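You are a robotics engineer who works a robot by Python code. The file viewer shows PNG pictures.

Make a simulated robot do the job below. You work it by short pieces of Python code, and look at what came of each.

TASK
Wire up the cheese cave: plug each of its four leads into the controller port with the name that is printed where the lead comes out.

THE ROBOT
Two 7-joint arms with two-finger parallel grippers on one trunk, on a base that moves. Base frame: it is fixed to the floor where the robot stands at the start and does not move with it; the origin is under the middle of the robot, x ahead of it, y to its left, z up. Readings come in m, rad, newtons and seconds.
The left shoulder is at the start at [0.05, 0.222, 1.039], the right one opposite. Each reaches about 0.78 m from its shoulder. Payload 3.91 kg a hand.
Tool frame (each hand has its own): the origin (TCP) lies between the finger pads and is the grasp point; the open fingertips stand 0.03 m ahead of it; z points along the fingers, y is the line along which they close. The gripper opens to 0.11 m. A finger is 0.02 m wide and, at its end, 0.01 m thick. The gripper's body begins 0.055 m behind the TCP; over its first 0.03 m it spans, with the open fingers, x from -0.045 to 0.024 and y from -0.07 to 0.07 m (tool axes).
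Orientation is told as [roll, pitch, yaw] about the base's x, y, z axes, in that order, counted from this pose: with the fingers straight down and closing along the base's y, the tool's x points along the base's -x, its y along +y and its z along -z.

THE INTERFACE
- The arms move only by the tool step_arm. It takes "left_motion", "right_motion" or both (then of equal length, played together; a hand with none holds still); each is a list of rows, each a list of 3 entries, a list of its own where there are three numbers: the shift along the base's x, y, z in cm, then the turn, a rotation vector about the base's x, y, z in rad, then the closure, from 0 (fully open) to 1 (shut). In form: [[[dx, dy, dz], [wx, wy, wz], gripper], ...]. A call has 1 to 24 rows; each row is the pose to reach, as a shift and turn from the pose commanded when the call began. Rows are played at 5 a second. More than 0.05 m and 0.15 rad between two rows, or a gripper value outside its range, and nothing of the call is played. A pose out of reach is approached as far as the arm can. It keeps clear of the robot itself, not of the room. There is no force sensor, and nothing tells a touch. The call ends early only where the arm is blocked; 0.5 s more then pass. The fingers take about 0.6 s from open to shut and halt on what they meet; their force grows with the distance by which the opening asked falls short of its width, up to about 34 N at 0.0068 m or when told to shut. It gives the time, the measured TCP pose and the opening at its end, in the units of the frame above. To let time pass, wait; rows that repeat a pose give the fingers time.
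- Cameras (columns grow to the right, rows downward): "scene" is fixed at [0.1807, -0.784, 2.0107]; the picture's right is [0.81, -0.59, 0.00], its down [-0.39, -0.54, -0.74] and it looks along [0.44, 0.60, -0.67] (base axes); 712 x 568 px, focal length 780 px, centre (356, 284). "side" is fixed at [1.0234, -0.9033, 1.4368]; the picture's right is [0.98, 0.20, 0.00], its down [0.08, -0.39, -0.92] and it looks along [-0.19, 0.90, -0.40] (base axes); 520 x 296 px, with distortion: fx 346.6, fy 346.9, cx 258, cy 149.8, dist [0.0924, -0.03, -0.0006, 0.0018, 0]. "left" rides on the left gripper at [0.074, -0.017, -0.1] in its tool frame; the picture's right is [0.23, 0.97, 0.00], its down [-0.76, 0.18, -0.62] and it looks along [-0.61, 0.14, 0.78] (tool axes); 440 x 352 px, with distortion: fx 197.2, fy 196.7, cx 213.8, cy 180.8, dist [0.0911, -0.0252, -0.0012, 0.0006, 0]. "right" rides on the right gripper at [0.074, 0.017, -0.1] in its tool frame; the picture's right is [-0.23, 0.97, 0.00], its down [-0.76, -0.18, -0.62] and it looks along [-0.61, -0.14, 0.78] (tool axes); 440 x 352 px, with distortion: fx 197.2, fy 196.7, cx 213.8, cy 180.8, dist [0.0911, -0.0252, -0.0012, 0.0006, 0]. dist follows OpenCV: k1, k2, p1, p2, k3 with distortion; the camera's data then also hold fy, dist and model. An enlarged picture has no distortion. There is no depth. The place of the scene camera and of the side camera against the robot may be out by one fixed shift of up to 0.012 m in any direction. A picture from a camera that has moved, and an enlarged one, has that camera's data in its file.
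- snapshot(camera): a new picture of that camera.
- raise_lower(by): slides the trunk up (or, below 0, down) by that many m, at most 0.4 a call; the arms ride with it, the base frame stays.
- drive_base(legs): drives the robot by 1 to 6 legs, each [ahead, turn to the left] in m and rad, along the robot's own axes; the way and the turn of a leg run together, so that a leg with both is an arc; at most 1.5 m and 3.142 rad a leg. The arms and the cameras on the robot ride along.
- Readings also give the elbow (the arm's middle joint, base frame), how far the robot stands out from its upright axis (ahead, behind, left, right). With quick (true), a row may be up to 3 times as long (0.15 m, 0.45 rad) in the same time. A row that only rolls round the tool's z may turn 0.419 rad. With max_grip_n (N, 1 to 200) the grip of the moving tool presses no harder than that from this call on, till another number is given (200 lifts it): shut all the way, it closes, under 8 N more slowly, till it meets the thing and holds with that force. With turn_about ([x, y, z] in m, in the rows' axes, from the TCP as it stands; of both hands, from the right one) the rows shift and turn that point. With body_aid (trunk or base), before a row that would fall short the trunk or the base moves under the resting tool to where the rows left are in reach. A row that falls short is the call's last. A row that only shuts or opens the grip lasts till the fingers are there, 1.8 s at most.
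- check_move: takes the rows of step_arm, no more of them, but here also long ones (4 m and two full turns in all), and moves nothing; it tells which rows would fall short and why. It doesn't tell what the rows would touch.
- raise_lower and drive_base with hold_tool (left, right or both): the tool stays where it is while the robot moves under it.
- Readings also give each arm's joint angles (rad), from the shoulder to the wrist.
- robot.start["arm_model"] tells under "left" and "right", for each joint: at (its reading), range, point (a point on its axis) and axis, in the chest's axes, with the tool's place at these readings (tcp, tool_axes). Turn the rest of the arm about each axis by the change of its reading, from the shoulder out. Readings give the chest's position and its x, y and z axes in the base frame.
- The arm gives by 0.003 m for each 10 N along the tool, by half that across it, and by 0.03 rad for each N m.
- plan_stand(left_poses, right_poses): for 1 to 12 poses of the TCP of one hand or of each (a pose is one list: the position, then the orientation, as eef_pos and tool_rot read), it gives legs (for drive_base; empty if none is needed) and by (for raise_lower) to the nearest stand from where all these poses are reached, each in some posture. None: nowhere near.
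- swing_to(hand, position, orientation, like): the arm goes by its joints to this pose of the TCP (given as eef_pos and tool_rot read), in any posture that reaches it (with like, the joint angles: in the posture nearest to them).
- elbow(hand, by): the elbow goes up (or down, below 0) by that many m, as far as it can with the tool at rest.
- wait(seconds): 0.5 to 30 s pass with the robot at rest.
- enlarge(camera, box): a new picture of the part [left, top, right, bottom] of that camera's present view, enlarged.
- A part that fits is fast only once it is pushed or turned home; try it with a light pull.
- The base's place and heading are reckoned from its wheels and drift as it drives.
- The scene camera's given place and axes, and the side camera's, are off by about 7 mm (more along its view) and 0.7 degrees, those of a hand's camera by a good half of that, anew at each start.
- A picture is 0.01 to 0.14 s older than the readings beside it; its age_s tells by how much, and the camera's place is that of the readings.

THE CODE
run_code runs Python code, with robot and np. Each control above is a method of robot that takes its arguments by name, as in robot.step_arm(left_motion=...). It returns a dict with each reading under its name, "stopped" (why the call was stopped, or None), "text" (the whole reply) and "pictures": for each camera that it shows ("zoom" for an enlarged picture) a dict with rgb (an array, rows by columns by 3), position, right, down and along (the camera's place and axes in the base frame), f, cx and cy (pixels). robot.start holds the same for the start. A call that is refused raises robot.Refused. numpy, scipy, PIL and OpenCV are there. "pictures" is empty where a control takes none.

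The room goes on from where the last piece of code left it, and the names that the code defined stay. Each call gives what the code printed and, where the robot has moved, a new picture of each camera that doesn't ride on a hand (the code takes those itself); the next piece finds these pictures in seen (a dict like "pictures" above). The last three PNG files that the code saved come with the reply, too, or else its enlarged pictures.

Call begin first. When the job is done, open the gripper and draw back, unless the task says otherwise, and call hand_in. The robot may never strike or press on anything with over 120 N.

Request:
begin()

```text
The code runs in /workdir/runs/start0.
t: 0.0
left_eef_pos: [0.3604, 0.1814, 1.2624]
left_tool_rot: [-0.005, -0.001, 0.0]
left_grip_width: 0.1101
left_joint angles: [2.882, 0.314, -2.375, 1.112, 2.695, -2.011, 0.527]
left_elbow: [0.1389, 0.3, 1.3127]
right_eef_pos: [0.3555, -0.1917, 1.1853]
right_tool_rot: [0.0, -0.001, -0.001]
right_grip_width: 0.1101
right_joint angles: [2.539, 0.66, -1.772, 1.504, -0.81, 2.011, -2.201]
right_elbow: [0.1975, -0.3883, 1.2429]
trunk travel left (down, up): [-0.281, 0.201]
robot x, y, heading: [-0.0022, -0.0001, -0.0]
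stands out: [0.408, 0.293, 0.375, 0.457]
chest position: [-0.0008, 0.0003, 1.0386]
chest axes: [[1.0, 0.0, 0.0], [0.0, 1.0, 0.0], [0.0, 0.0, 1.0]]
at 0 s; pictures: scene, side
```

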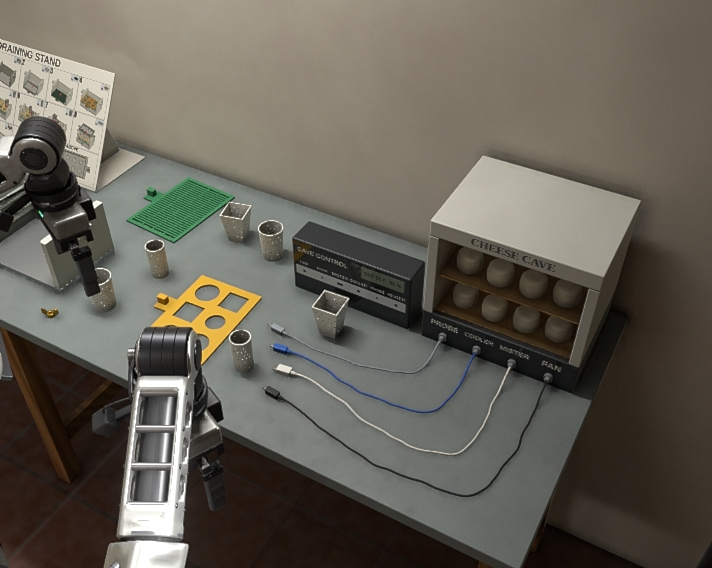

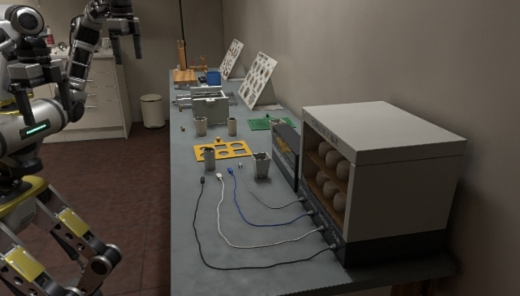

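```python
from PIL import Image
import cv2
def sv(p,name): Image.fromarray(p['rgb'].astype(np.uint8)).save(name)
print(robot.start.keys())
for k,v in robot.start['pictures'].items(): print(k,{a:b for a,b in v.items() if a!='rgb'})
Z={}
for n,b in dict(ctl=[285,215,435,340],plugs=[220,290,360,410],cave=[420,300,590,400]).items():
    r=robot.enlarge(camera='scene',box=b); p=r['pictures']['zoom']; Z[n]=p; sv(p,n+'.png'); print({a:b for a,b in p.items() if a!='rgb'},p['rgb'].shape)
```

```text
dict_keys(['stopped', 'text', 't', 'left_eef_pos', 'left_tool_rot', 'left_grip_width', 'left_joint angles', 'left_elbow', 'right_eef_pos', 'right_tool_rot', 'right_grip_width', 'right_joint angles', 'right_elbow', 'trunk travel left (down, up)', 'robot x, y, heading', 'stands out', 'chest position', 'chest axes', 'pictures', 'arm_model'])
scene {'position': array([ 0.1807, -0.784 ,  2.0107]), 'right': array([ 0.8078, -0.5894,  0.    ]), 'down': array([-0.3941, -0.5402, -0.7435]), 'along': array([ 0.4382,  0.6007, -0.6687]), 'f': 780.3, 'cx': 356.0, 'cy': 284.0, 'age_s': 0.073}
right {'position': array([ 0.2816, -0.1751,  1.2856]), 'right': array([ 2.276e-01,  9.738e-01, -4.000e-04]), 'down': array([ 0.7612, -0.1777,  0.6237]), 'along': array([ 0.6073, -0.1422, -0.7816]), 'f': 197.2, 'cx': 213.8, 'cy': 180.8, 'fy': 196.7, 'dist': array([ 0.0911, -0.0252, -0.0012,  0.0006,  0.    ]), 'model': 'radial', 'age_s': 0.03}
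left {'position': array([0.287 , 0.1652, 1.3622]), 'right': array([-0.2273,  0.9738, -0.0033]), 'down': array([0.7617, 0.1799, 0.6225]), 'along': array([ 0.6067,  0.139 , -0.7826]), 'f': 197.2, 'cx': 213.8, 'cy': 180.8, 'fy': 196.7, 'dist': array([ 0.0911, -0.0252, -0.0012,  0.0006,  0.    ]), 'model': 'radial', 'age_s': 0.017}
side {'position': array([ 1.0234, -0.9033,  1.4368]), 'right': array([0.9793, 0.2024, 0.    ]), 'down': array([ 0.0806, -0.3898, -0.9174]), 'along': array([-0.1857,  0.8984, -0.398 ]), 'f': 346.6, 'cx': 258.0, 'cy': 149.8, 'fy': 346.9, 'dist': array([ 0.0924, -0.03  , -0.0006,  0.0018,  0.    ]), 'model': 'radial', 'age_s': 0.112}
{'position': array([ 0.1807, -0.784 ,  2.0107]), 'right': array([ 0.8078, -0.5894,  0.    ]), 'down': array([-0.3941, -0.5402, -0.7435]), 'along': array([ 0.4382,  0.6007, -0.6687]), 'f': 3545.6, 'cx': 337.8, 'cy': 313.5, 'age_s': 0.073} (568, 712, 3)
{'position': array([ 0.1807, -0.784 ,  2.0107]), 'right': array([ 0.8078, -0.5894,  0.    ]), 'down': array([-0.3941, -0.5402, -0.7435]), 'along': array([ 0.4382,  0.6007, -0.6687]), 'f': 3693.3, 'cx': 668.4, 'cy': -28.4, 'age_s': 0.073} (568, 712, 3)
{'position': array([ 0.1807, -0.784 ,  2.0107]), 'right': array([ 0.8078, -0.5894,  0.    ]), 'down': array([-0.3941, -0.5402, -0.7435]), 'along': array([ 0.4382,  0.6007, -0.6687]), 'f': 3268.0, 'cx': -268.0, 'cy': 7.6, 'age_s': 0.073} (568, 712, 3)
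at 0 s; pictures: ctl.png, plugs.png, cave.png
```

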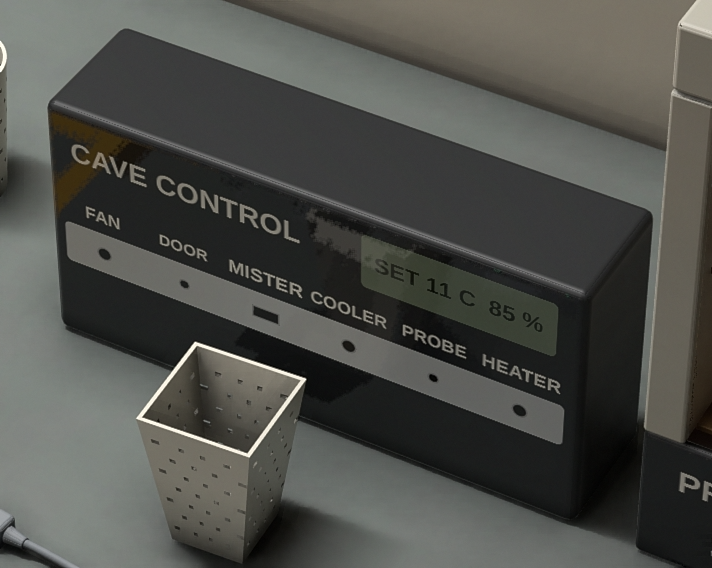

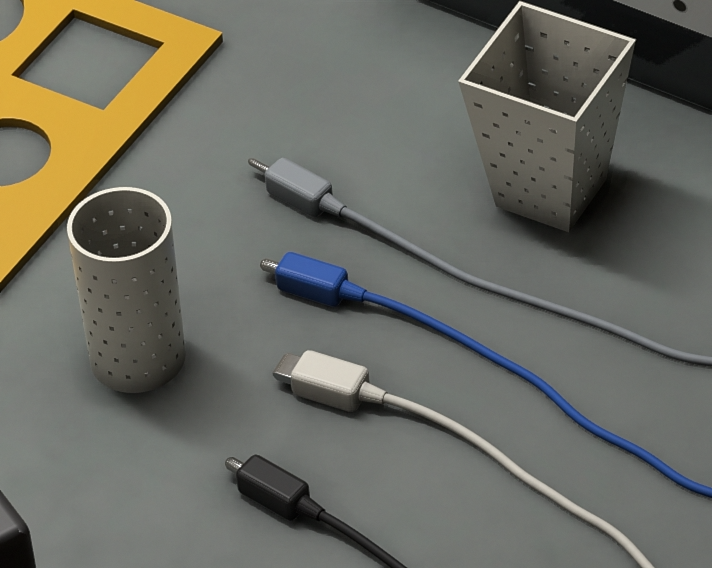

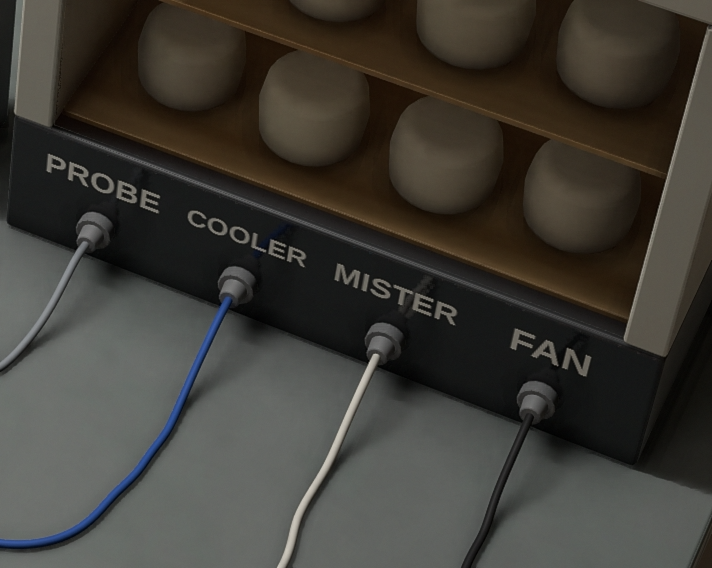

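```python
for n,b in dict(s1=[185,130,305,210],s2=[240,110,340,200],s3=[170,90,400,290]).items():
    r=robot.enlarge(camera='side',box=b); p=r['pictures']['zoom']; Z[n]=p; sv(p,n+'.png'); print({a:b for a,b in p.items() if a!='rgb'},p['rgb'].shape)
print(robot.start['arm_model'])
```

```text
{'position': array([ 1.0234, -0.9033,  1.4368]), 'right': array([0.9793, 0.2024, 0.    ]), 'down': array([ 0.0806, -0.3898, -0.9174]), 'along': array([-0.1857,  0.8984, -0.398 ]), 'f': 1283.6, 'cx': 307.8, 'cy': 73.2, 'age_s': 0.112} (295, 520, 3)
{'position': array([ 1.0234, -0.9033,  1.4368]), 'right': array([0.9793, 0.2024, 0.    ]), 'down': array([ 0.0806, -0.3898, -0.9174]), 'along': array([-0.1857,  0.8984, -0.398 ]), 'f': 1140.0, 'cx': 155.5, 'cy': 130.5, 'age_s': 0.112} (295, 520, 3)
{'position': array([ 1.0234, -0.9033,  1.4368]), 'right': array([0.9793, 0.2024, 0.    ]), 'down': array([ 0.0806, -0.3898, -0.9174]), 'along': array([-0.1857,  0.8984, -0.398 ]), 'f': 517.8, 'cx': 221.1, 'cy': 88.7, 'age_s': 0.112} (295, 520, 3)
{'left': {'at': [2.88189, 0.31398, -2.37592, 1.1116, 2.69549, -2.0101, 0.52761], 'range': [[-1.15192, 2.96706], [-0.40143, 2.56563], [-2.56563, 2.56563], [0.03491, 2.51327], [-2.86234, 2.86234], [-2.00713, 2.00713], [-3.00197, 3.00197]], 'point': [[0.05, 0.1578, 0.0], [0.05, 0.2222, 0.0], [0.0718, 0.2498, 0.0821], [0.1377, 0.301, 0.274], [0.2075, 0.2705, 0.3296], [0.3607, 0.1816, 0.4132], [0.3607, 0.1814, 0.3582]], 'axis': [[0.0, -1.0, 0.0], [-0.9665, 0.0, 0.2568], [-0.2443, -0.3088, -0.9192], [0.6126, 0.6857, -0.3931], [-0.7821, 0.454, -0.4269], [-0.5034, -0.8641, 0.0032], [0.0001, 0.0037, 1.0]], 'slides': [False, False, False, False, False, False, False], 'tcp': [0.3607, 0.1809, 0.2232], 'tool_axes': [[-1.0, -0.0002, 0.0001], [-0.0002, 1.0, -0.0037],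 [-0.0001, -0.0037, -1.0]]}, 'right': {'at': [2.53998, 0.66008, -1.77133, 1.50378, -0.80966, 2.00992, -2.20034], 'range': [[-1.15192, 2.96706], [-0.40143, 2.56563], [-2.56563, 2.56563], [0.03491, 2.51327], [-2.86234, 2.86234], [-2.00713, 2.00713], [-3.00197, 3.00197]], 'point': [[0.05, -0.1578, 0.0], [0.05, -0.2222, 0.0], [0.0899, -0.277, 0.0581], [0.1931, -0.3892, 0.2015], [0.2505, -0.3351, 0.2532], [0.3549, -0.1919, 0.3365], [0.3549, -0.1919, 0.2815]], 'axis': [[0.0, -1.0, 0.0], [0.8244, 0.0, -0.566], [0.4471, -0.6132, 0.6512], [-0.7388, 0.1573, 0.6553], [0.5331, 0.7313, 0.4255], [-0.8081, 0.589, 0.0001], [0.0001, 0.0003, -1.0]], 'slides': [False, False, False, False, False, False, False], 'tcp': [0.3549, -0.1918, 0.1465], 'tool_axes': [[-1.0, 0.0003, -0.0001], [0.0003, 1.0, 0.0003], [0.0001, 0.0003, -1.0]]}}
at 0 s; pictures: s1.png, s2.png, s3.png
```

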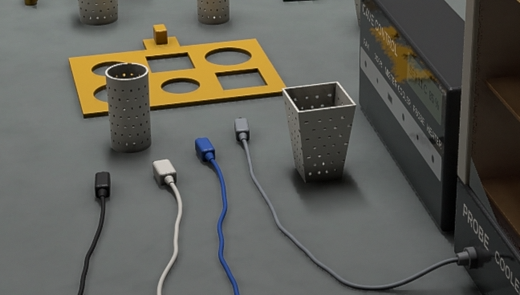

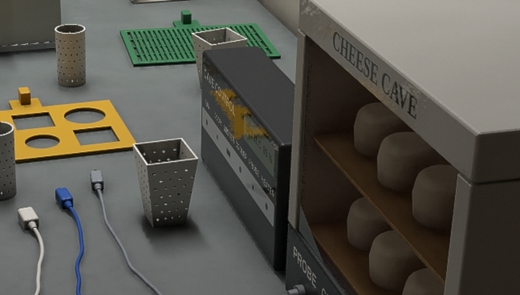

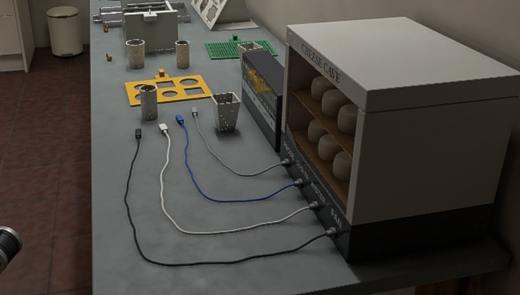

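```python
def ray(p,u,v):
    fx=p['f']; fy=p.get('fy',fx)
    if 'dist' in p:
        K=np.array([[fx,0,p['cx']],[0,fy,p['cy']],[0,0,1]])
        x,y=cv2.undistortPointsIter(np.array([[[u,v]]],float),K,np.array(p['dist']),None,None,(3,50,1e-9))[0,0]
    else: x=(u-p['cx'])/fx; y=(v-p['cy'])/fy
    d=x*np.array(p['right'])+y*np.array(p['down'])+np.array(p['along'])
    return np.array(p['position']),d/np.linalg.norm(d)
def proj(p,X):
    d=np.array(X)-p['position']; x,y,z=d@p['right'],d@p['down'],d@p['along']
    x/=z;y/=z
    if 'dist' in p:
        k1,k2,p1,p2,k3=p['dist']; r2=x*x+y*y; s=1+k1*r2+k2*r2*r2
        x,y=x*s+2*p1*x*y+p2*(r2+2*x*x), y*s+p1*(r2+2*y*y)+2*p2*x*y
    return np.array([p['f']*x+p['cx'],p.get('fy',p['f'])*y+p['cy']])
def tri(*obs):
    A=np.zeros((3,3));b=np.zeros(3);R=[]
    for p,u,v in obs:
        o,d=ray(p,u,v); M=np.eye(3)-np.outer(d,d); A+=M;b+=M@o;R.append((o,M))
    X=np.linalg.solve(A,b)
    return X,[round(float(np.linalg.norm(M@(X-o))),4) for o,M in R]
def onz(p,u,v,z):
    o,d=ray(p,u,v); return o+d*(z-o[2])/d[2]
np.set_printoptions(precision=4,suppress=True)
P=Z['plugs'];S=Z['s1'];C=Z['ctl']
for n,a,b in [('grey',(297,181),(241,126)),('blue',(311,273),(204,146)),('white',(330,374),(164,168)),('black',(272,481),(102,181)),
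  ('mould front right top',(576,119),(299,111)),('mould back right top',(634,40),(355,106)),('mould front left top',(460,81),(283,89)),('mould back left',(521,3),(336,82)),('mould bot',(570,232),(305,183)),('cyl',(120,222),(127,70)),('yel corner',(222,34),(286,90))]:
    print(n,tri((P,*a),(S,*b)))
print('ctl top fr',tri((C,584,296),(Z['s2'],279,147)))
print('ctl top fl',tri((C,50,105),(Z['s2'],203,53)))
print('ctl bot fr',tri((C,575,520),(Z['s2'],274,269)))
print('heater',tri((C,519,410),(S,433,158)))
print('probe outlet',tri((Z['cave'],85,243),(S,459,259)))
```

```text
grey (array([0.7194, 0.2282, 0.8696]), [0.0018, 0.0018])
blue (array([0.695 , 0.1778, 0.8695]), [0.0016, 0.0016])
white (array([0.6709, 0.1245, 0.8699]), [0.0017, 0.0017])
black (array([0.6217, 0.0902, 0.8689]), [0.0015, 0.0015])
mould front right top (array([0.8002, 0.1298, 0.9389]), [0.0023, 0.0023])
mould back right top (array([0.848 , 0.1552, 0.9375]), [0.0015, 0.0015])
mould front left top (array([0.7745, 0.1784, 0.9374]), [0.002, 0.002])
mould back left (array([0.8215, 0.2015, 0.9391]), [0.0017, 0.0017])
mould bot (array([0.8035, 0.1415, 0.8591]), [0.002, 0.002])
cyl (array([0.6163, 0.1885, 0.9393]), [0.0015, 0.0015])
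yel corner (array([0.7431, 0.3312, 0.8664]), [0.0017, 0.0017])
ctl top fr (array([0.9389, 0.0751, 0.996 ]), [0.001, 0.001])
ctl top fl (array([0.8252, 0.323 , 0.9949]), [0.0011, 0.0011])
ctl bot fr (array([0.9389, 0.0715, 0.8646]), [0.0028, 0.0028])
heater (array([0.9264, 0.0997, 0.9188]), [0.0027, 0.0027])
probe outlet (array([ 0.9607, -0.0026,  0.8818]), [0.0029, 0.0029])
at 0 s; pictures: none, as the robot has not moved
```

```python
SC=robot.start['pictures']['scene']; SD=robot.start['pictures']['side']
zt=0.862
for n,uv in dict(e1=(0,320),e2=(230,437),e3=(500,556),corner=(528,566),backR=(628,315),back=(230,187),wing=(50,313),cyl2=(104,308),cyl3=(158,274),m2=(236,238),c4=(272,257),y1=(203,275),y2=(262,296),y3=(205,364),y4=(150,335)).items(): print(n,onz(SC,*uv,zt))
a=np.array([0.8252,0.323,0]);b=np.array([0.9389,0.0751,0]);t=(b-a)/np.linalg.norm(b-a);nrm=np.array([-t[1],t[0],0]);print(t,nrm,np.degrees(np.arctan2(nrm[1],nrm[0])))
def onplane(p,u,v,a,n):
    o,d=ray(p,u,v); return o+d*((a-o)@n)/(d@n)
for n,uv in dict(FAN=(105,254),DOOR=(184.5,284),MISTER=(265.5,315),COOLER=(348.5,346),PROBE=(433,378),HEATER=(519,410)).items(): print(n,onplane(C,*uv,a,nrm))
for n,(u1,u2) in dict(grey=((250,161),(343,212)),blue=((263,263),(364,295)),white=((280,367),(384,398)),black=((228,462),(322,515))).items():
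    A=onz(P,*u1,0.868);B=onz(P,*u2,0.868);print(n,A,B,np.linalg.norm(A-B),np.degrees(np.arctan2(*(A-B)[[1,0]])))
for cam in ['left','right']:
    r=robot.snapshot(camera=cam); sv(r['pictures'][cam],cam+'.png')
r=robot.enlarge(camera='side',box=[0,0,260,296]); sv(r['pictures']['zoom'],'z.png')
```

```text
e1 [0.2648 0.5962 0.862 ]
e2 [0.5058 0.048  0.862 ]
e3 [ 0.7377 -0.4081  0.862 ]
corner [ 0.7613 -0.4463  0.862 ]
backR [ 1.3391 -0.1691  0.862 ]
back [0.8918 0.737  0.862 ]
wing [0.3568 0.5551 0.862 ]
cyl2 [0.4551 0.5023 0.862 ]
cyl3 [0.5959 0.5355 0.862 ]
m2 [0.8006 0.5454 0.862 ]
c4 [0.8326 0.4359 0.862 ]
y1 [0.6755 0.4732 0.862 ]
y2 [0.7462 0.3364 0.862 ]
y3 [0.5531 0.2328 0.862 ]
y4 [0.4997 0.3706 0.862 ]
[ 0.4169 -0.909   0.    ] [0.909  0.4169 0.    ] 24.638683875444332
FAN [0.8357 0.3001 0.9136]
DOOR [0.8539 0.2604 0.9136]
MISTER [0.8722 0.2206 0.9134]
COOLER [0.8905 0.1807 0.9136]
PROBE [0.9088 0.1408 0.9135]
HEATER [0.927  0.101  0.9138]
grey [0.7085 0.2503 0.868 ] [0.7247 0.1999 0.868 ] 0.05288275718030251 107.82159777795275
blue [0.681  0.1944 0.868 ] [0.7057 0.1534 0.868 ] 0.04784147959305492 121.07135466487395
white [0.6557 0.1396 0.868 ] [0.6812 0.1    0.868 ] 0.047140200815076604 122.76274235247362
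black [0.6118 0.1083 0.868 ] [0.6278 0.0626 0.868 ] 0.048365437189513916 109.28858184260771
at 0 s; pictures: left.png, right.png, z.png
```

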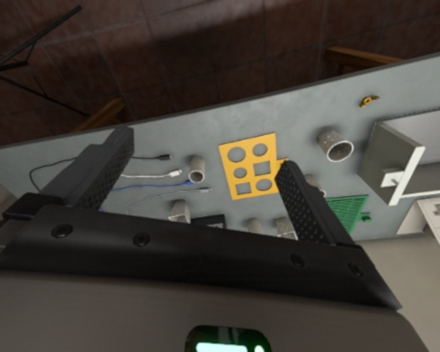

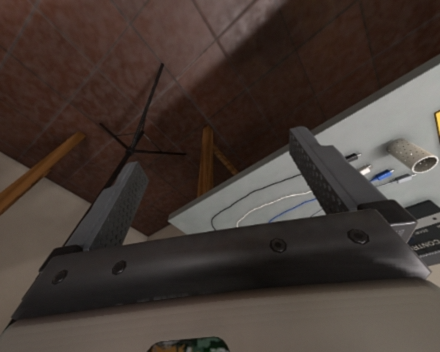

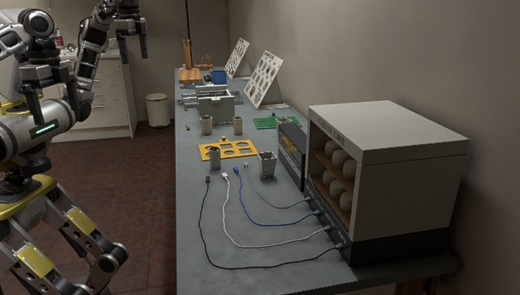

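```python
from scipy.spatial.transform import Rotation as Rot
from scipy.optimize import least_squares
AM=robot.start['arm_model']
R0=np.diag([-1.,1,-1])
def Rz(a): return Rot.from_euler('z',a).as_matrix()
def Ry(a): return Rot.from_euler('y',a).as_matrix()
def Rx(a): return Rot.from_euler('x',a).as_matrix()
def rpy2R(r): return Rot.from_euler('xyz',r).as_matrix()@R0
def R2rpy(R): return Rot.from_matrix(R@R0.T).as_euler('xyz')
def fk(h,q,full=False):
    m=AM[h]; R=np.eye(3); p=np.zeros(3); pts=[]
    for i in range(7):
        c=np.array(m['point'][i]); pts.append(R@c+p)
        ax=np.array(m['axis'][i]);ax=ax/np.linalg.norm(ax)
        Ri=Rot.from_rotvec(ax*(q[i]-m['at'][i])).as_matrix()
        p=p+R@(c-Ri@c); R=R@Ri
    T=R@np.array(m['tcp'])+p; RT=R@np.array(m['tool_axes']).T
    return (T,RT,pts) if full else (T,RT)
def ik(h,T,RT,q0,w=0.003):
    rg=np.array(AM[h]['range']); q0=np.clip(q0,rg[:,0]+1e-3,rg[:,1]-1e-3)
    def f(q):
        a,b=fk(h,q); return np.r_[(a-T),0.2*Rot.from_matrix(b@RT.T).as_rotvec(),w*(q-q0)]
    s=least_squares(f,q0,bounds=(rg[:,0],rg[:,1]),max_nfev=60); return s.x,np.linalg.norm(s.fun[:6])
def tool(yaw,tilt,roll=0): return Rz(np.radians(yaw))@Rx(np.radians(roll))@Ry(-np.radians(tilt))@R0
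print(tool(0,22)[:,2])
Y0=np.radians(24.64); 
def W(n,s,z): return Rz(Y0)@np.array([n,s,z])
def TF(X): return Rz(Y0).T@np.array(X)
for bn,bs,cz in [(0.2,0.0,1.2),(0.24,0.0,1.2),(0.24,0.05,1.2),(0.24,-0.05,1.2)]:
    print('base',bn,bs,cz)
    q=np.array(robot.start['right_joint angles'])
    for nm,(n,s,z,yaw) in dict(hi=(0.7,-0.15,1.1,0),hi2=(0.7,-0.15,1.05,45),grey=(0.749,-0.10,0.89,83),blue=(0.706,-0.14,0.89,96),black=(0.603,-0.19,0.89,85),mid=(0.7,-0.15,0.95,45),fan=(0.862,-0.076,0.94,0),probe=(0.862,-0.25,0.94,0)).items():
        q,e=ik('right',np.array([n-bn,s-bs,z-cz]),tool(yaw,22),q)
        print('  ',nm,q.round(2),round(e,4),(fk('right',q,1)[2][3]+[bn,bs,cz]).round(2))
```

```text
[ 0.3746  0.     -0.9272]
base 0.2 0.0 1.2
   hi [ 2.08  0.65 -1.97  1.81 -1.54  1.23 -2.01] 0.0001 [ 0.47 -0.39  1.31]
   hi2 [ 1.89  0.78 -1.9   1.77 -1.44  1.05 -2.97] 0.0001 [ 0.46 -0.42  1.26]
   grey [ 1.85  0.31 -2.57  1.6  -1.73  0.22 -3.  ] 0.0724 [ 0.53 -0.3   1.26]
   blue [ 1.87  0.48 -2.57  1.78 -2.04  0.24 -3.  ] 0.085 [ 0.51 -0.35  1.26]
   black [ 1.92  0.76 -2.57  2.09 -2.04  0.44 -3.  ] 0.05 [ 0.47 -0.42  1.26]
   mid [ 1.91  0.65 -2.29  1.75 -1.46  0.66 -2.92] 0.0001 [ 0.49 -0.39  1.27]
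   fan [ 1.61  0.   -2.2   0.67 -1.28  0.92 -2.46] 0.0002 [ 0.55 -0.21  1.2 ]
   probe [ 1.66  0.41 -2.19  0.87 -1.27  0.84 -2.7 ] 0.0 [ 0.53 -0.32  1.21]
base 0.24 0.0 1.2
   hi [ 2.11  0.72 -1.95  1.98 -1.57  1.27 -1.9 ] 0.0001 [ 0.5  -0.4   1.32]
   hi2 [ 1.93  0.86 -1.92  1.95 -1.49  1.05 -2.85] 0.0001 [ 0.49 -0.44  1.27]
   grey [ 1.89  0.34 -2.57  1.72 -1.74  0.25 -3.  ] 0.0582 [ 0.57 -0.31  1.27]
   blue [ 1.89  0.51 -2.57  1.9  -2.04  0.3  -3.  ] 0.073 [ 0.55 -0.36  1.27]
   black [ 1.92  0.83 -2.57  2.19 -2.07  0.5  -3.  ] 0.0408 [ 0.49 -0.43  1.25]
   mid [ 1.97  0.71 -2.34  1.92 -1.61  0.64 -2.75] 0.0 [ 0.51 -0.4   1.28]
   fan [ 1.72  0.12 -2.23  1.04 -1.41  0.86 -2.2 ] 0.0001 [ 0.59 -0.24  1.23]
   probe [ 1.76  0.53 -2.27  1.18 -1.41  0.78 -2.49] 0.0 [ 0.55 -0.36  1.24]
base 0.24 0.05 1.2
   hi [ 2.14  0.87 -1.99  2.01 -1.58  1.27 -2.03] 0.0001 [ 0.47 -0.39  1.3 ]
   hi2 [ 1.89  1.01 -1.87  1.95 -1.48  1.1  -3.  ] 0.0004 [ 0.46 -0.41  1.25]
   grey [ 1.88  0.49 -2.57  1.76 -1.86  0.28 -3.  ] 0.066 [ 0.55 -0.3   1.27]
   blue [ 1.87  0.66 -2.57  1.93 -2.17  0.34 -3.  ] 0.0859 [ 0.53 -0.35  1.26]
   black [ 1.89  0.98 -2.57  2.22 -2.19  0.58 -3.  ] 0.0628 [ 0.46 -0.41  1.24]
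   mid [ 1.94  0.88 -2.31  1.92 -1.57  0.7  -2.94] 0.0001 [ 0.48 -0.39  1.26]
   fan [ 1.73  0.26 -2.22  1.12 -1.46  0.84 -2.25] 0.0001 [ 0.58 -0.23  1.24]
   probe [ 1.73  0.63 -2.21  1.15 -1.4   0.8  -2.63] 0.0 [ 0.54 -0.33  1.23]
base 0.24 -0.05 1.2
   hi [ 2.1   0.55 -1.93  1.92 -1.55  1.26 -1.8 ] 0.0001 [ 0.52 -0.41  1.33]
   hi2 [ 1.91  0.71 -1.9   1.92 -1.52  1.03 -2.72] 0.0001 [ 0.52 -0.45  1.27]
   grey [ 1.89  0.19 -2.57  1.66 -1.61  0.22 -3.  ] 0.0536 [ 0.57 -0.32  1.28]
   blue [ 1.9   0.36 -2.57  1.85 -1.92  0.25 -3.  ] 0.0634 [ 0.56 -0.37  1.28]
   black [ 1.94  0.65 -2.57  2.15 -1.93  0.41 -3.  ] 0.0224 [ 0.52 -0.44  1.27]
   mid [ 1.99  0.51 -2.37  1.9  -1.6   0.58 -2.58] 0.0 [ 0.54 -0.41  1.3 ]
   fan [ 1.7  -0.03 -2.25  0.9  -1.35  0.89 -2.2 ] 0.0001 [ 0.59 -0.25  1.23]
   probe [ 1.79  0.4  -2.31  1.18 -1.39  0.77 -2.38] 0.0 [ 0.57 -0.38  1.25]
at 0 s; pictures: none, as the robot has not moved
```

```python
rng=np.random.default_rng(0)
def margin(h,q):
    rg=np.array(AM[h]['range']); return np.minimum(q-rg[:,0],rg[:,1]-q).min()
bn,bs,cz=0.24,0.0,1.2
rg=np.array(AM['right']['range'])
seq=dict(grey=(0.749,-0.10,0.89,83),blue=(0.706,-0.14,0.89,96),black=(0.603,-0.19,0.89,85),mid=(0.7,-0.15,0.95,45),fan=(0.862,-0.076,0.94,0),probe=(0.862,-0.25,0.94,0))
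for q0 in ([0.8,0.8,-0.8,1.4,0,0.5,0],[0.8,0.8,-0.8,1.4,1.5,-0.8,0],[0.8,0.8,-0.8,1.4,-1.5,0.8,0],[1.2,0.8,-1.5,1.4,1.5,-0.8,0]):
    q=np.array(q0,float);print(q0)
    for nm,(n,s,z,yaw) in seq.items():
        q,e=ik('right',np.array([n-bn,s-bs,z-cz]),tool(yaw,22),q)
        print('  ',nm,q.round(2),round(e,4),(fk('right',q,1)[2][3]+[bn,bs,cz]).round(2))
```

```text
[0.8, 0.8, -0.8, 1.4, 0, 0.5, 0]
   grey [ 1.85  0.29 -2.57  1.4  -0.49  0.54  2.01] 0.0003 [ 0.57 -0.3   1.26]
   blue [ 1.88  0.45 -2.56  1.56 -0.59  0.59  1.81] 0.0 [ 0.55 -0.34  1.27]
   black [ 1.95  0.87 -2.57  2.05 -1.38  0.51  2.52] 0.0003 [ 0.48 -0.44  1.26]
   mid [ 2.09  0.58 -2.57  1.81 -1.01  0.47  3.  ] 0.0275 [ 0.52 -0.38  1.31]
   fan [ 1.71  0.08 -2.57  0.75 -0.33  0.72  3.  ] 0.089 [ 0.59 -0.24  1.22]
   probe [ 1.78  0.41 -2.57  0.9  -0.53  0.72  3.  ] 0.0541 [ 0.57 -0.33  1.24]
[0.8, 0.8, -0.8, 1.4, 1.5, -0.8, 0]
   grey [ 1.03  0.54 -1.18  1.41  1.35 -1.29 -0.71] 0.0001 [ 0.52 -0.36  1.07]
   blue [ 0.99  0.7  -1.17  1.56  1.44 -1.34 -0.94] 0.0 [ 0.49 -0.4   1.07]
   black [ 0.81  1.09 -1.16  2.06  1.37 -1.16 -0.62] 0.0001 [ 0.41 -0.48  1.1 ]
   mid [ 0.98  0.82 -1.08  1.92  1.14 -1.35  0.2 ] 0.0001 [ 0.48 -0.43  1.09]
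   fan [ 1.2   0.19 -1.16  1.04  0.82 -1.38  0.77] 0.0001 [ 0.57 -0.26  1.1 ]
   probe [ 1.14  0.58 -1.07  1.18  0.96 -1.32  0.51] 0.0 [ 0.53 -0.37  1.1 ]
[0.8, 0.8, -0.8, 1.4, -1.5, 0.8, 0]
   grey [ 0.91  0.48 -0.97  1.41 -1.92  1.41  2.39] 0.0002 [ 0.51 -0.35  1.04]
   blue [ 0.85  0.64 -0.95  1.56 -1.82  1.46  2.18] 0.0 [ 0.49 -0.39  1.04]
   black [ 0.6   1.02 -0.89  2.06 -1.83  1.29  2.49] 0.0001 [ 0.4  -0.47  1.07]
   mid [ 0.53  0.4  -0.4   1.92 -2.4   1.82  3.  ] 0.0001 [ 0.45 -0.33  0.97]
   fan [ 0.93 -0.09 -0.13  0.94 -2.86  1.49  3.  ] 0.0833 [ 0.54 -0.19  1.04]
   probe [ 0.84  0.16 -0.04  1.13 -2.86  1.59  3.  ] 0.0337 [ 0.52 -0.27  1.02]
[1.2, 0.8, -1.5, 1.4, 1.5, -0.8, 0]
   grey [ 1.27  0.58 -1.55  1.41  1.59 -1.08 -0.69] 0.0001 [ 0.54 -0.37  1.12]
   blue [ 1.25  0.74 -1.55  1.56  1.64 -1.13 -0.93] 0.0 [ 0.51 -0.41  1.13]
   black [ 1.17  1.12 -1.58  2.06  1.45 -1.   -0.59] 0.0001 [ 0.43 -0.48  1.14]
   mid [ 1.29  0.88 -1.47  1.92  1.26 -1.15  0.28] 0.0001 [ 0.49 -0.44  1.15]
   fan [ 1.36  0.23 -1.49  1.04  1.09 -1.24  0.87] 0.0001 [ 0.58 -0.27  1.14]
   probe [ 1.34  0.63 -1.44  1.18  1.19 -1.16  0.6 ] 0.0 [ 0.54 -0.38  1.14]
at 0 s; pictures: none, as the robot has not moved
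```

```python
def show(r):
    print(r.get('stopped'),{k:r[k] for k in ['t','right_eef_pos','right_tool_rot','right_grip_width','right_joint angles','left_eef_pos','left_tool_rot','left_grip_width','left_joint angles','robot x, y, heading','chest position','stands out'] if k in r})
r=robot.raise_lower(by=0.16); show(r)
qr,e=ik('right',np.array([0.40,-0.2,0.0]),tool(0,22),np.array([1.29,0.88,-1.47,1.92,1.26,-1.15,0.28]));print(qr,e)
for q0 in ([1.29,0.88,1.47,1.92,-1.26,-1.15,-0.28],[1.29,0.88,-1.47,1.92,1.26,-1.15,0.28]):
    ql,e=ik('left',np.array([0.40,0.2,0.0]),tool(0,22),np.array(q0));print(ql,e,fk('left',ql,1)[2][3])
```

```text
None {'t': 2.5, 'right_eef_pos': [0.3549, -0.1919, 1.3453], 'right_tool_rot': [0.0, -0.001, -0.001], 'right_grip_width': 0.1101, 'right_joint angles': [2.538, 0.661, -1.77, 1.504, -0.81, 2.011, -2.199], 'left_eef_pos': [0.3604, 0.181, 1.4217], 'left_tool_rot': [-0.005, -0.001, 0.0], 'left_grip_width': 0.1101, 'left_joint angles': [2.882, 0.314, -2.375, 1.108, 2.695, -2.012, 0.527], 'robot x, y, heading': [-0.0022, -0.0001, -0.0], 'chest position': [0.0004, -0.0004, 1.1992], 'stands out': [0.408, 0.293, 0.374, 0.458]}
[ 1.8698  0.9242 -1.2594  2.082   1.6462 -1.808   1.1585] 7.422358302541153e-05
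[ 2.8922 -0.4014  2.5656  1.9722 -2.2162 -1.1458 -0.9205] 0.06704071620789259 [0.1349 0.1159 0.2655]
[ 1.8701  0.9241 -1.2592  2.0819  1.6465 -1.8082  1.1586] 7.42318206523858e-05 [0.2341 0.4483 0.0632]
at 2 s; pictures: scene, side
```

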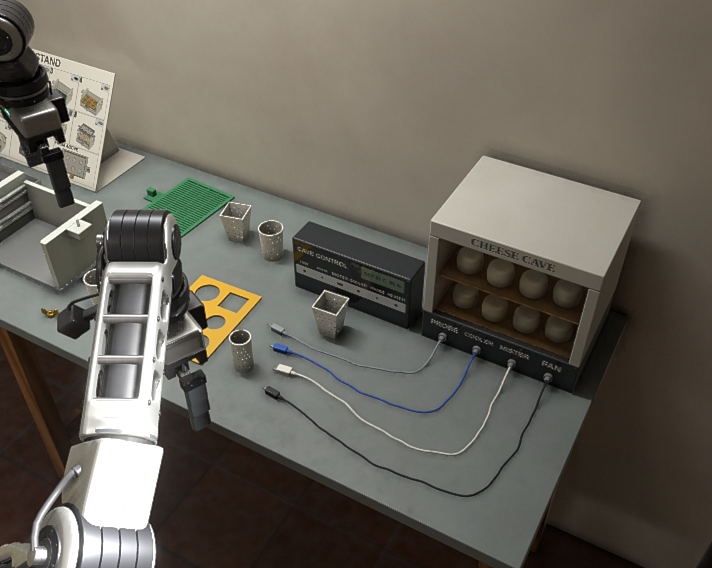

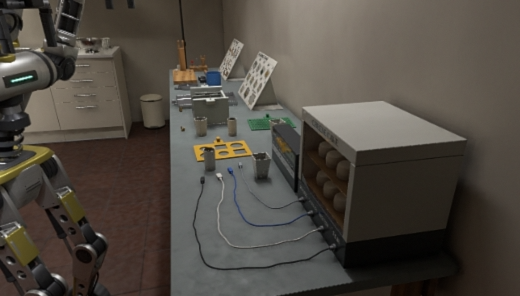

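```python
r=robot.swing_to(hand='right',position=[0.40,-0.2,1.2],orientation=list(R2rpy(tool(0,22))),like=list(qr)); show(r)
r=robot.swing_to(hand='left',position=[0.40,0.2,1.2],orientation=list(R2rpy(tool(0,22))),like=list(ql)); show(r)
r=robot.enlarge(camera='side',box=[0,100,200,296]); sv(r['pictures']['zoom'],'z.png')
for cam in ['left','right']:
    r=robot.snapshot(camera=cam); Image.fromarray(r['pictures'][cam]['rgb'][::-1,::-1]).save(cam+'.png')
```

```text
None {'t': 8.0, 'right_eef_pos': [0.3997, -0.1998, 1.1997], 'right_tool_rot': [-0.002, -0.386, 0.002], 'right_grip_width': 0.1101, 'right_joint angles': [1.852, 0.918, -1.232, 2.079, 1.642, -1.827, 1.157], 'left_eef_pos': [0.3603, 0.181, 1.4221], 'left_tool_rot': [-0.005, -0.001, 0.0], 'left_grip_width': 0.1101, 'left_joint angles': [2.882, 0.312, -2.375, 1.107, 2.695, -2.014, 0.527], 'robot x, y, heading': [-0.0022, -0.0001, -0.0], 'chest position': [0.0004, -0.0003, 1.1993], 'stands out': [0.421, 0.293, 0.374, 0.513]}
None {'t': 10.6, 'right_eef_pos': [0.3992, -0.1999, 1.2002], 'right_tool_rot': [-0.002, -0.386, 0.002], 'right_grip_width': 0.1101, 'right_joint angles': [1.857, 0.915, -1.229, 2.073, 1.648, -1.831, 1.155], 'left_eef_pos': [0.3999, 0.1993, 1.2003], 'left_tool_rot': [0.002, -0.39, -0.002], 'left_grip_width': 0.1101, 'left_joint angles': [1.861, 0.916, -1.234, 2.075, 1.642, -1.826, 1.159], 'robot x, y, heading': [-0.0022, -0.0001, -0.0], 'chest position': [-0.0015, 0.0007, 1.1955], 'stands out': [0.421, 0.293, 0.513, 0.513]}
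at 11 s; pictures: scene, side, z.png, left.png, right.png
```

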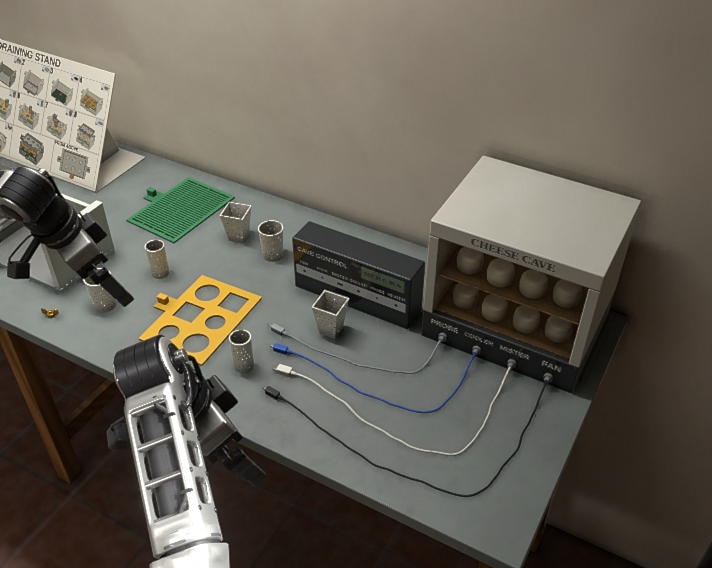

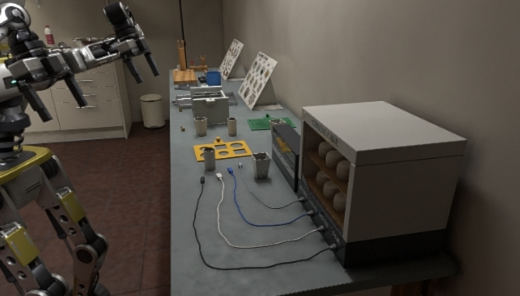

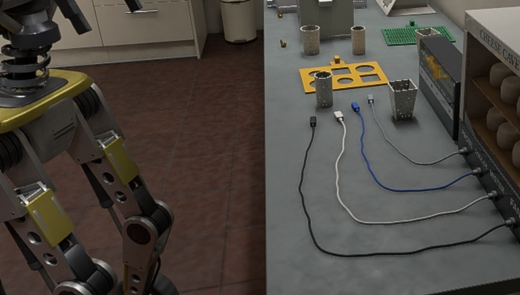

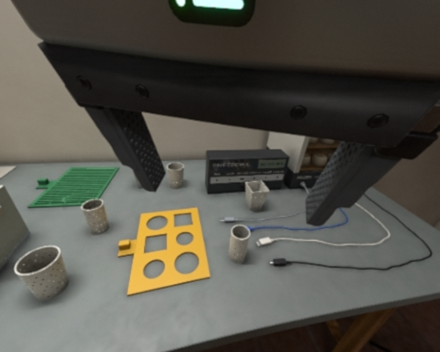

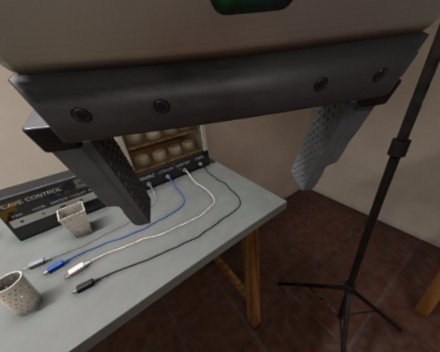

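```python
r=robot.drive_base(legs=[[0,0.43],[0.23,0]]); show(r)
for cam in ['left','right']:
    r=robot.snapshot(camera=cam); Image.fromarray(r['pictures'][cam]['rgb'][::-1,::-1]).save(cam+'.png')
```

```text
None {'t': 13.9, 'right_eef_pos': [0.6582, 0.0782, 1.2009], 'right_tool_rot': [0.0, -0.385, 0.426], 'right_grip_width': 0.1101, 'right_joint angles': [1.855, 0.915, -1.229, 2.073, 1.644, -1.831, 1.157], 'left_eef_pos': [0.4933, 0.4416, 1.2003], 'left_tool_rot': [0.002, -0.384, 0.422], 'left_grip_width': 0.1101, 'left_joint angles': [1.861, 0.913, -1.236, 2.073, 1.646, -1.829, 1.159], 'robot x, y, heading': [0.2102, 0.0981, 0.423], 'chest position': [0.2107, 0.0954, 1.1957], 'stands out': [0.421, 0.293, 0.512, 0.513]}
at 14 s; pictures: scene, side, left.png, right.png
```

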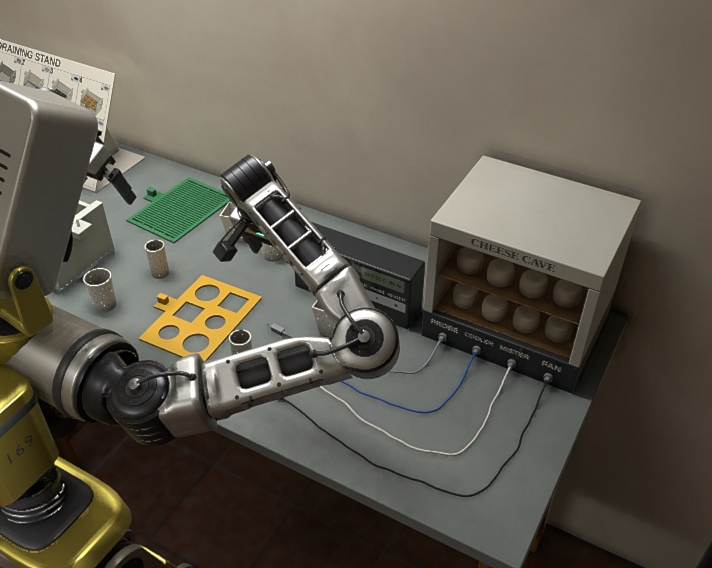

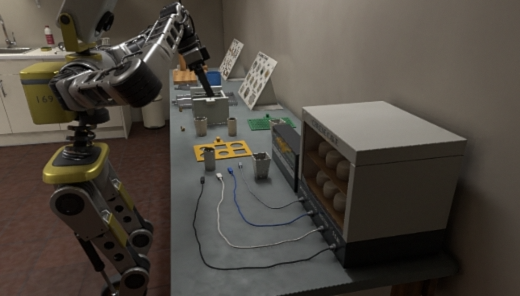

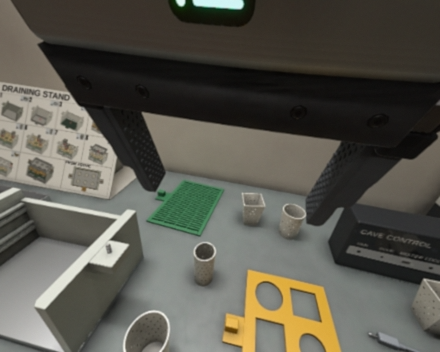

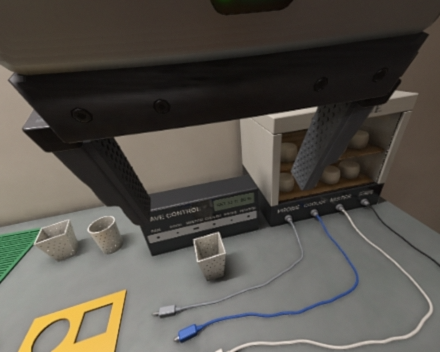

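```python
ST={'r':r}; GR={'left':0.0,'right':0.0}
def upd(r): ST['r']=r; return r
def pose(h,r=None):
    r=r or ST['r']; return TF(r[h+'_eef_pos']), Rz(Y0).T@rpy2R(r[h+'_tool_rot'])
def ang(R):
    e=np.degrees(Rot.from_matrix(R@R0.T).as_euler('yxz')); return np.array([e[2],-e[0],e[1]]) # yaw, tilt, roll
def st(h):
    p,R=pose(h); r=ST['r']; print(h,'t',r['t'],'stop',r.get('stopped'),p,ang(R).round(2),'w',r[h+'_grip_width'],'q',r[h+'_joint angles'],'cz',r['chest position'][2])
def rows_for(dp,rv,g,v=0.02,w=0.09,hold=1):
    N=int(max(1,np.ceil(np.linalg.norm(dp)/v),np.ceil(np.linalg.norm(rv)/w)))
    N=min(N,24-hold)
    dpw=Rz(Y0)@dp; rvw=Rz(Y0)@rv
    rows=[[list(map(float,100*dpw*(i+1)/N)),list(map(float,rvw*(i+1)/N)),g] for i in range(N)]
    return rows+[rows[-1]]*hold
def rel(h,dp=(0,0,0),rv=(0,0,0),v=0.02,w=0.09,hold=1,**kw):
    r=robot.step_arm(**{h+'_motion':rows_for(np.array(dp,float),np.array(rv,float),GR[h],v,w,hold)},**kw); upd(r)
    if r['stopped']: print('STOPPED',r['stopped'])
    return r
def go(h,p,R=None,v=0.02,w=0.09,hold=1,quiet=False,**kw):
    p0,Rc=pose(h); rv=np.zeros(3) if R is None else Rot.from_matrix(R@Rc.T).as_rotvec()
    r=rel(h,np.array(p)-p0,rv,v,w,hold,**kw)
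    if not quiet: st(h)
    return r
def chk(h,p,R):
    p0,Rc=pose(h); rv=Rot.from_matrix(R@Rc.T).as_rotvec()
    return robot.check_move(**{h+'_motion':rows_for(np.array(p)-p0,rv,GR[h],0.04,0.12,0)})['text']
def grip(h,width,force=None,n=3):
    GR[h]=float(np.clip(1-width/0.11,0,1)); kw={} if force is None else dict(max_grip_n=force)
    r=upd(robot.step_arm(**{h+'_motion':[[[0,0,0],[0,0,0],GR[h]]]*n},**kw)); print(h,'width',r[h+'_grip_width'],r['stopped']); return r
def conv(p,flip):
    q=dict(p); M=Rz(Y0).T
    for k in ['position','right','down','along']: q[k]=M@np.array(p[k])
    if flip:
        H,Wd=p['rgb'].shape[:2]; q['rgb']=np.ascontiguousarray(p['rgb'][::-1,::-1]); q['right']=-q['right']; q['down']=-q['down']; q['cx']=Wd-1-p['cx']; q['cy']=H-1-p['cy']
        if 'dist' in p: q['dist']=np.array(p['dist'])*[1,1,-1,-1,1]
    return q
def snap(cam,name=None,scale=2):
    r=upd(robot.snapshot(camera=cam)); raw=r['pictures'][cam]; p=conv(raw,cam in GR); p['cam']=cam
    if cam in GR: p['tool']=pose(cam,r)
    if name: Image.fromarray(p['rgb']).resize((p['rgb'].shape[1]*scale,p['rgb'].shape[0]*scale),Image.LANCZOS).save(name+'.png')
    return p
def zoom(cam,X,k=4,name=None):
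    p=snap(cam); H,Wd=p['rgb'].shape[:2]
    u,v=proj(p,X) if len(X)==3 else X
    if cam in GR: u,v=Wd-1-u,H-1-v
    w,h=Wd/k,H/k; l=np.clip(u-w/2,0,Wd-w); t_=np.clip(v-h/2,0,H-h)
    r=robot.enlarge(camera=cam,box=[int(round(x)) for x in (l,t_,l+w,t_+h)]); z=conv(r['pictures']['zoom'],cam in GR); z['cam']=cam
    if cam in GR: z['tool']=p['tool']
    if name: sv(z,name+'.png')
    return z
print(r.keys())
M0=TF([0.811,0.166,0.938]);print(M0)
st('right')
print(chk('right',[0.80,-0.187,1.05],tool(3,0)))
go('right',[0.80,-0.187,1.05],tool(3,0))
a1=snap('right','a'); z1=zoom('right',M0,3,'z'); print(z1['rgb'].shape,z1['f'])
```

```text
dict_keys(['stopped', 'text', 'taken', 'pictures'])
[ 0.8064 -0.1872  0.938 ]
Traceback (most recent call last):
  File "code10", line 54, in <module>
    st('right')
    ~~^^^^^^^^^
  File "code10", line 9, in st
    p,R=pose(h); r=ST['r']; print(h,'t',r['t'],'stop',r.get('stopped'),p,ang(R).round(2),'w',r[h+'_grip_width'],'q',r[h+'_joint angles'],'cz',r['chest position'][2])
        ~~~~^^^
  File "code10", line 5, in pose
    r=r or ST['r']; return TF(r[h+'_eef_pos']), Rz(Y0).T@rpy2R(r[h+'_tool_rot'])
                              ~^^^^^^^^^^^^^^
KeyError: 'right_eef_pos'
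at 14 s; pictures: none, as the robot has not moved
```

```python
def snap(cam,name=None,scale=2):
    r=robot.snapshot(camera=cam); raw=r['pictures'][cam]; p=conv(raw,cam in GR); p['cam']=cam
    if cam in GR: p['tool']=pose(cam)
    if name: Image.fromarray(p['rgb']).resize((p['rgb'].shape[1]*scale,p['rgb'].shape[0]*scale),Image.LANCZOS).save(name+'.png')
    return p
def rest(s=0.5): return upd(robot.wait(seconds=s))
rest()
st('right')
print(chk('right',[0.80,-0.187,1.05],tool(3,0)))
go('right',[0.80,-0.187,1.05],tool(3,0))
a1=snap('right','a'); z1=zoom('right',M0,3,'z'); print(z1['rgb'].shape,z1['f'])
```

```text
right t 14.4 stop None [ 0.6311 -0.2033  1.2011] [-0.23 22.06  0.  ] w 0.1101 q [1.855, 0.915, -1.229, 2.073, 1.644, -1.831, 1.157] cz 1.1958
every row is in reach
right t 17.2 stop None [ 0.7994 -0.1883  1.0475] [2.92 0.   0.06] w 0.1101 q [1.574, 0.454, -1.415, 1.086, 1.501, -1.709, 0.572] cz 1.1958
(351, 440, 3) 597.5
at 17 s; pictures: scene, side, a.png, z.png
```

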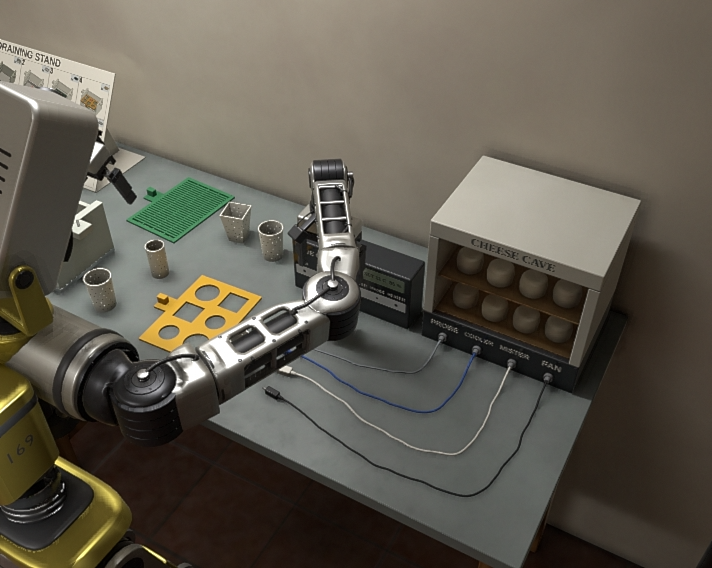

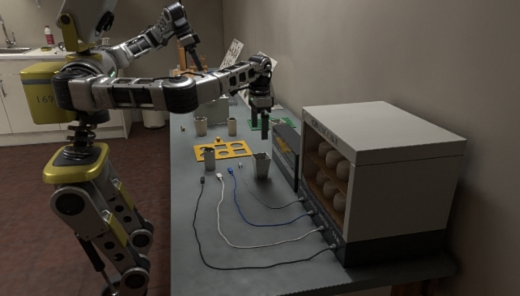

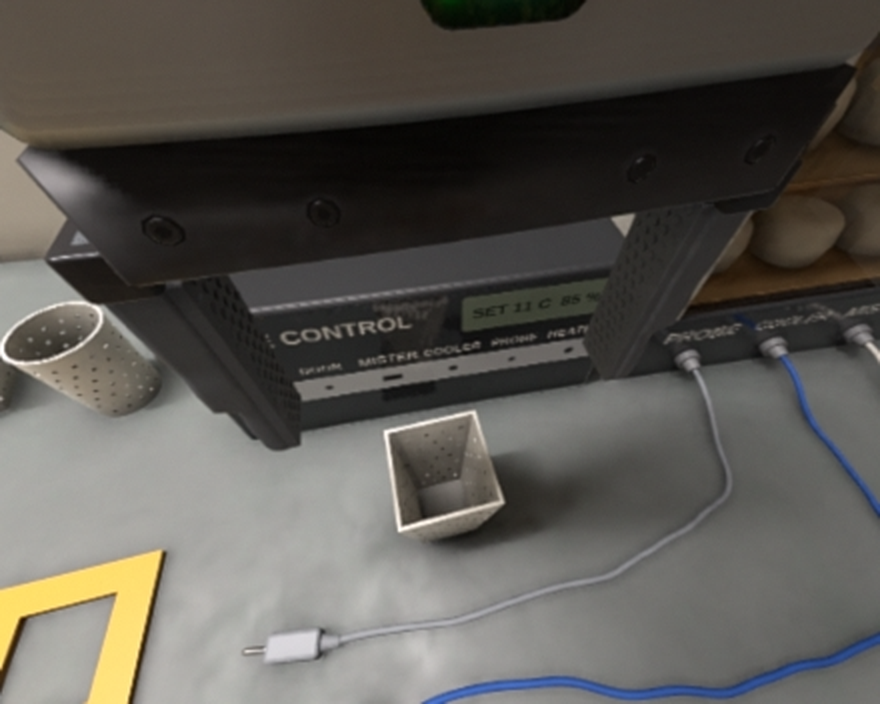

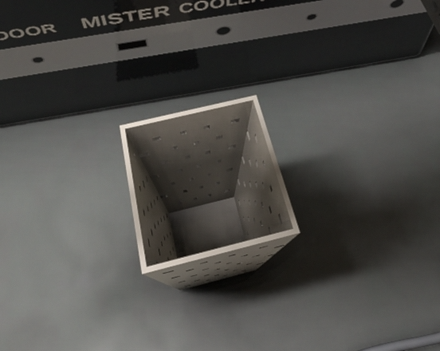

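```python
cs1=[(119.5,125),(256,95),(300,233),(142,274)]
for c in cs1: print(onz(z1,*c,0.938))
go('right',[0.74,-0.187,1.01],tool(3,0))
z2=zoom('right',M0,3,'z'); a2=snap('right','a')
```

```text
[ 0.834  -0.1535  0.938 ]
[ 0.8372 -0.208   0.938 ]
[ 0.7826 -0.2114  0.938 ]
[ 0.7793 -0.1568  0.938 ]
right t 18.4 stop None [ 0.7392 -0.188   1.0122] [ 2.86 -0.   -0.11] w 0.1101 q [1.534, 0.634, -1.477, 1.47, 1.531, -1.642, 0.778] cz 1.1909
at 18 s; pictures: scene, side, z.png, a.png
```

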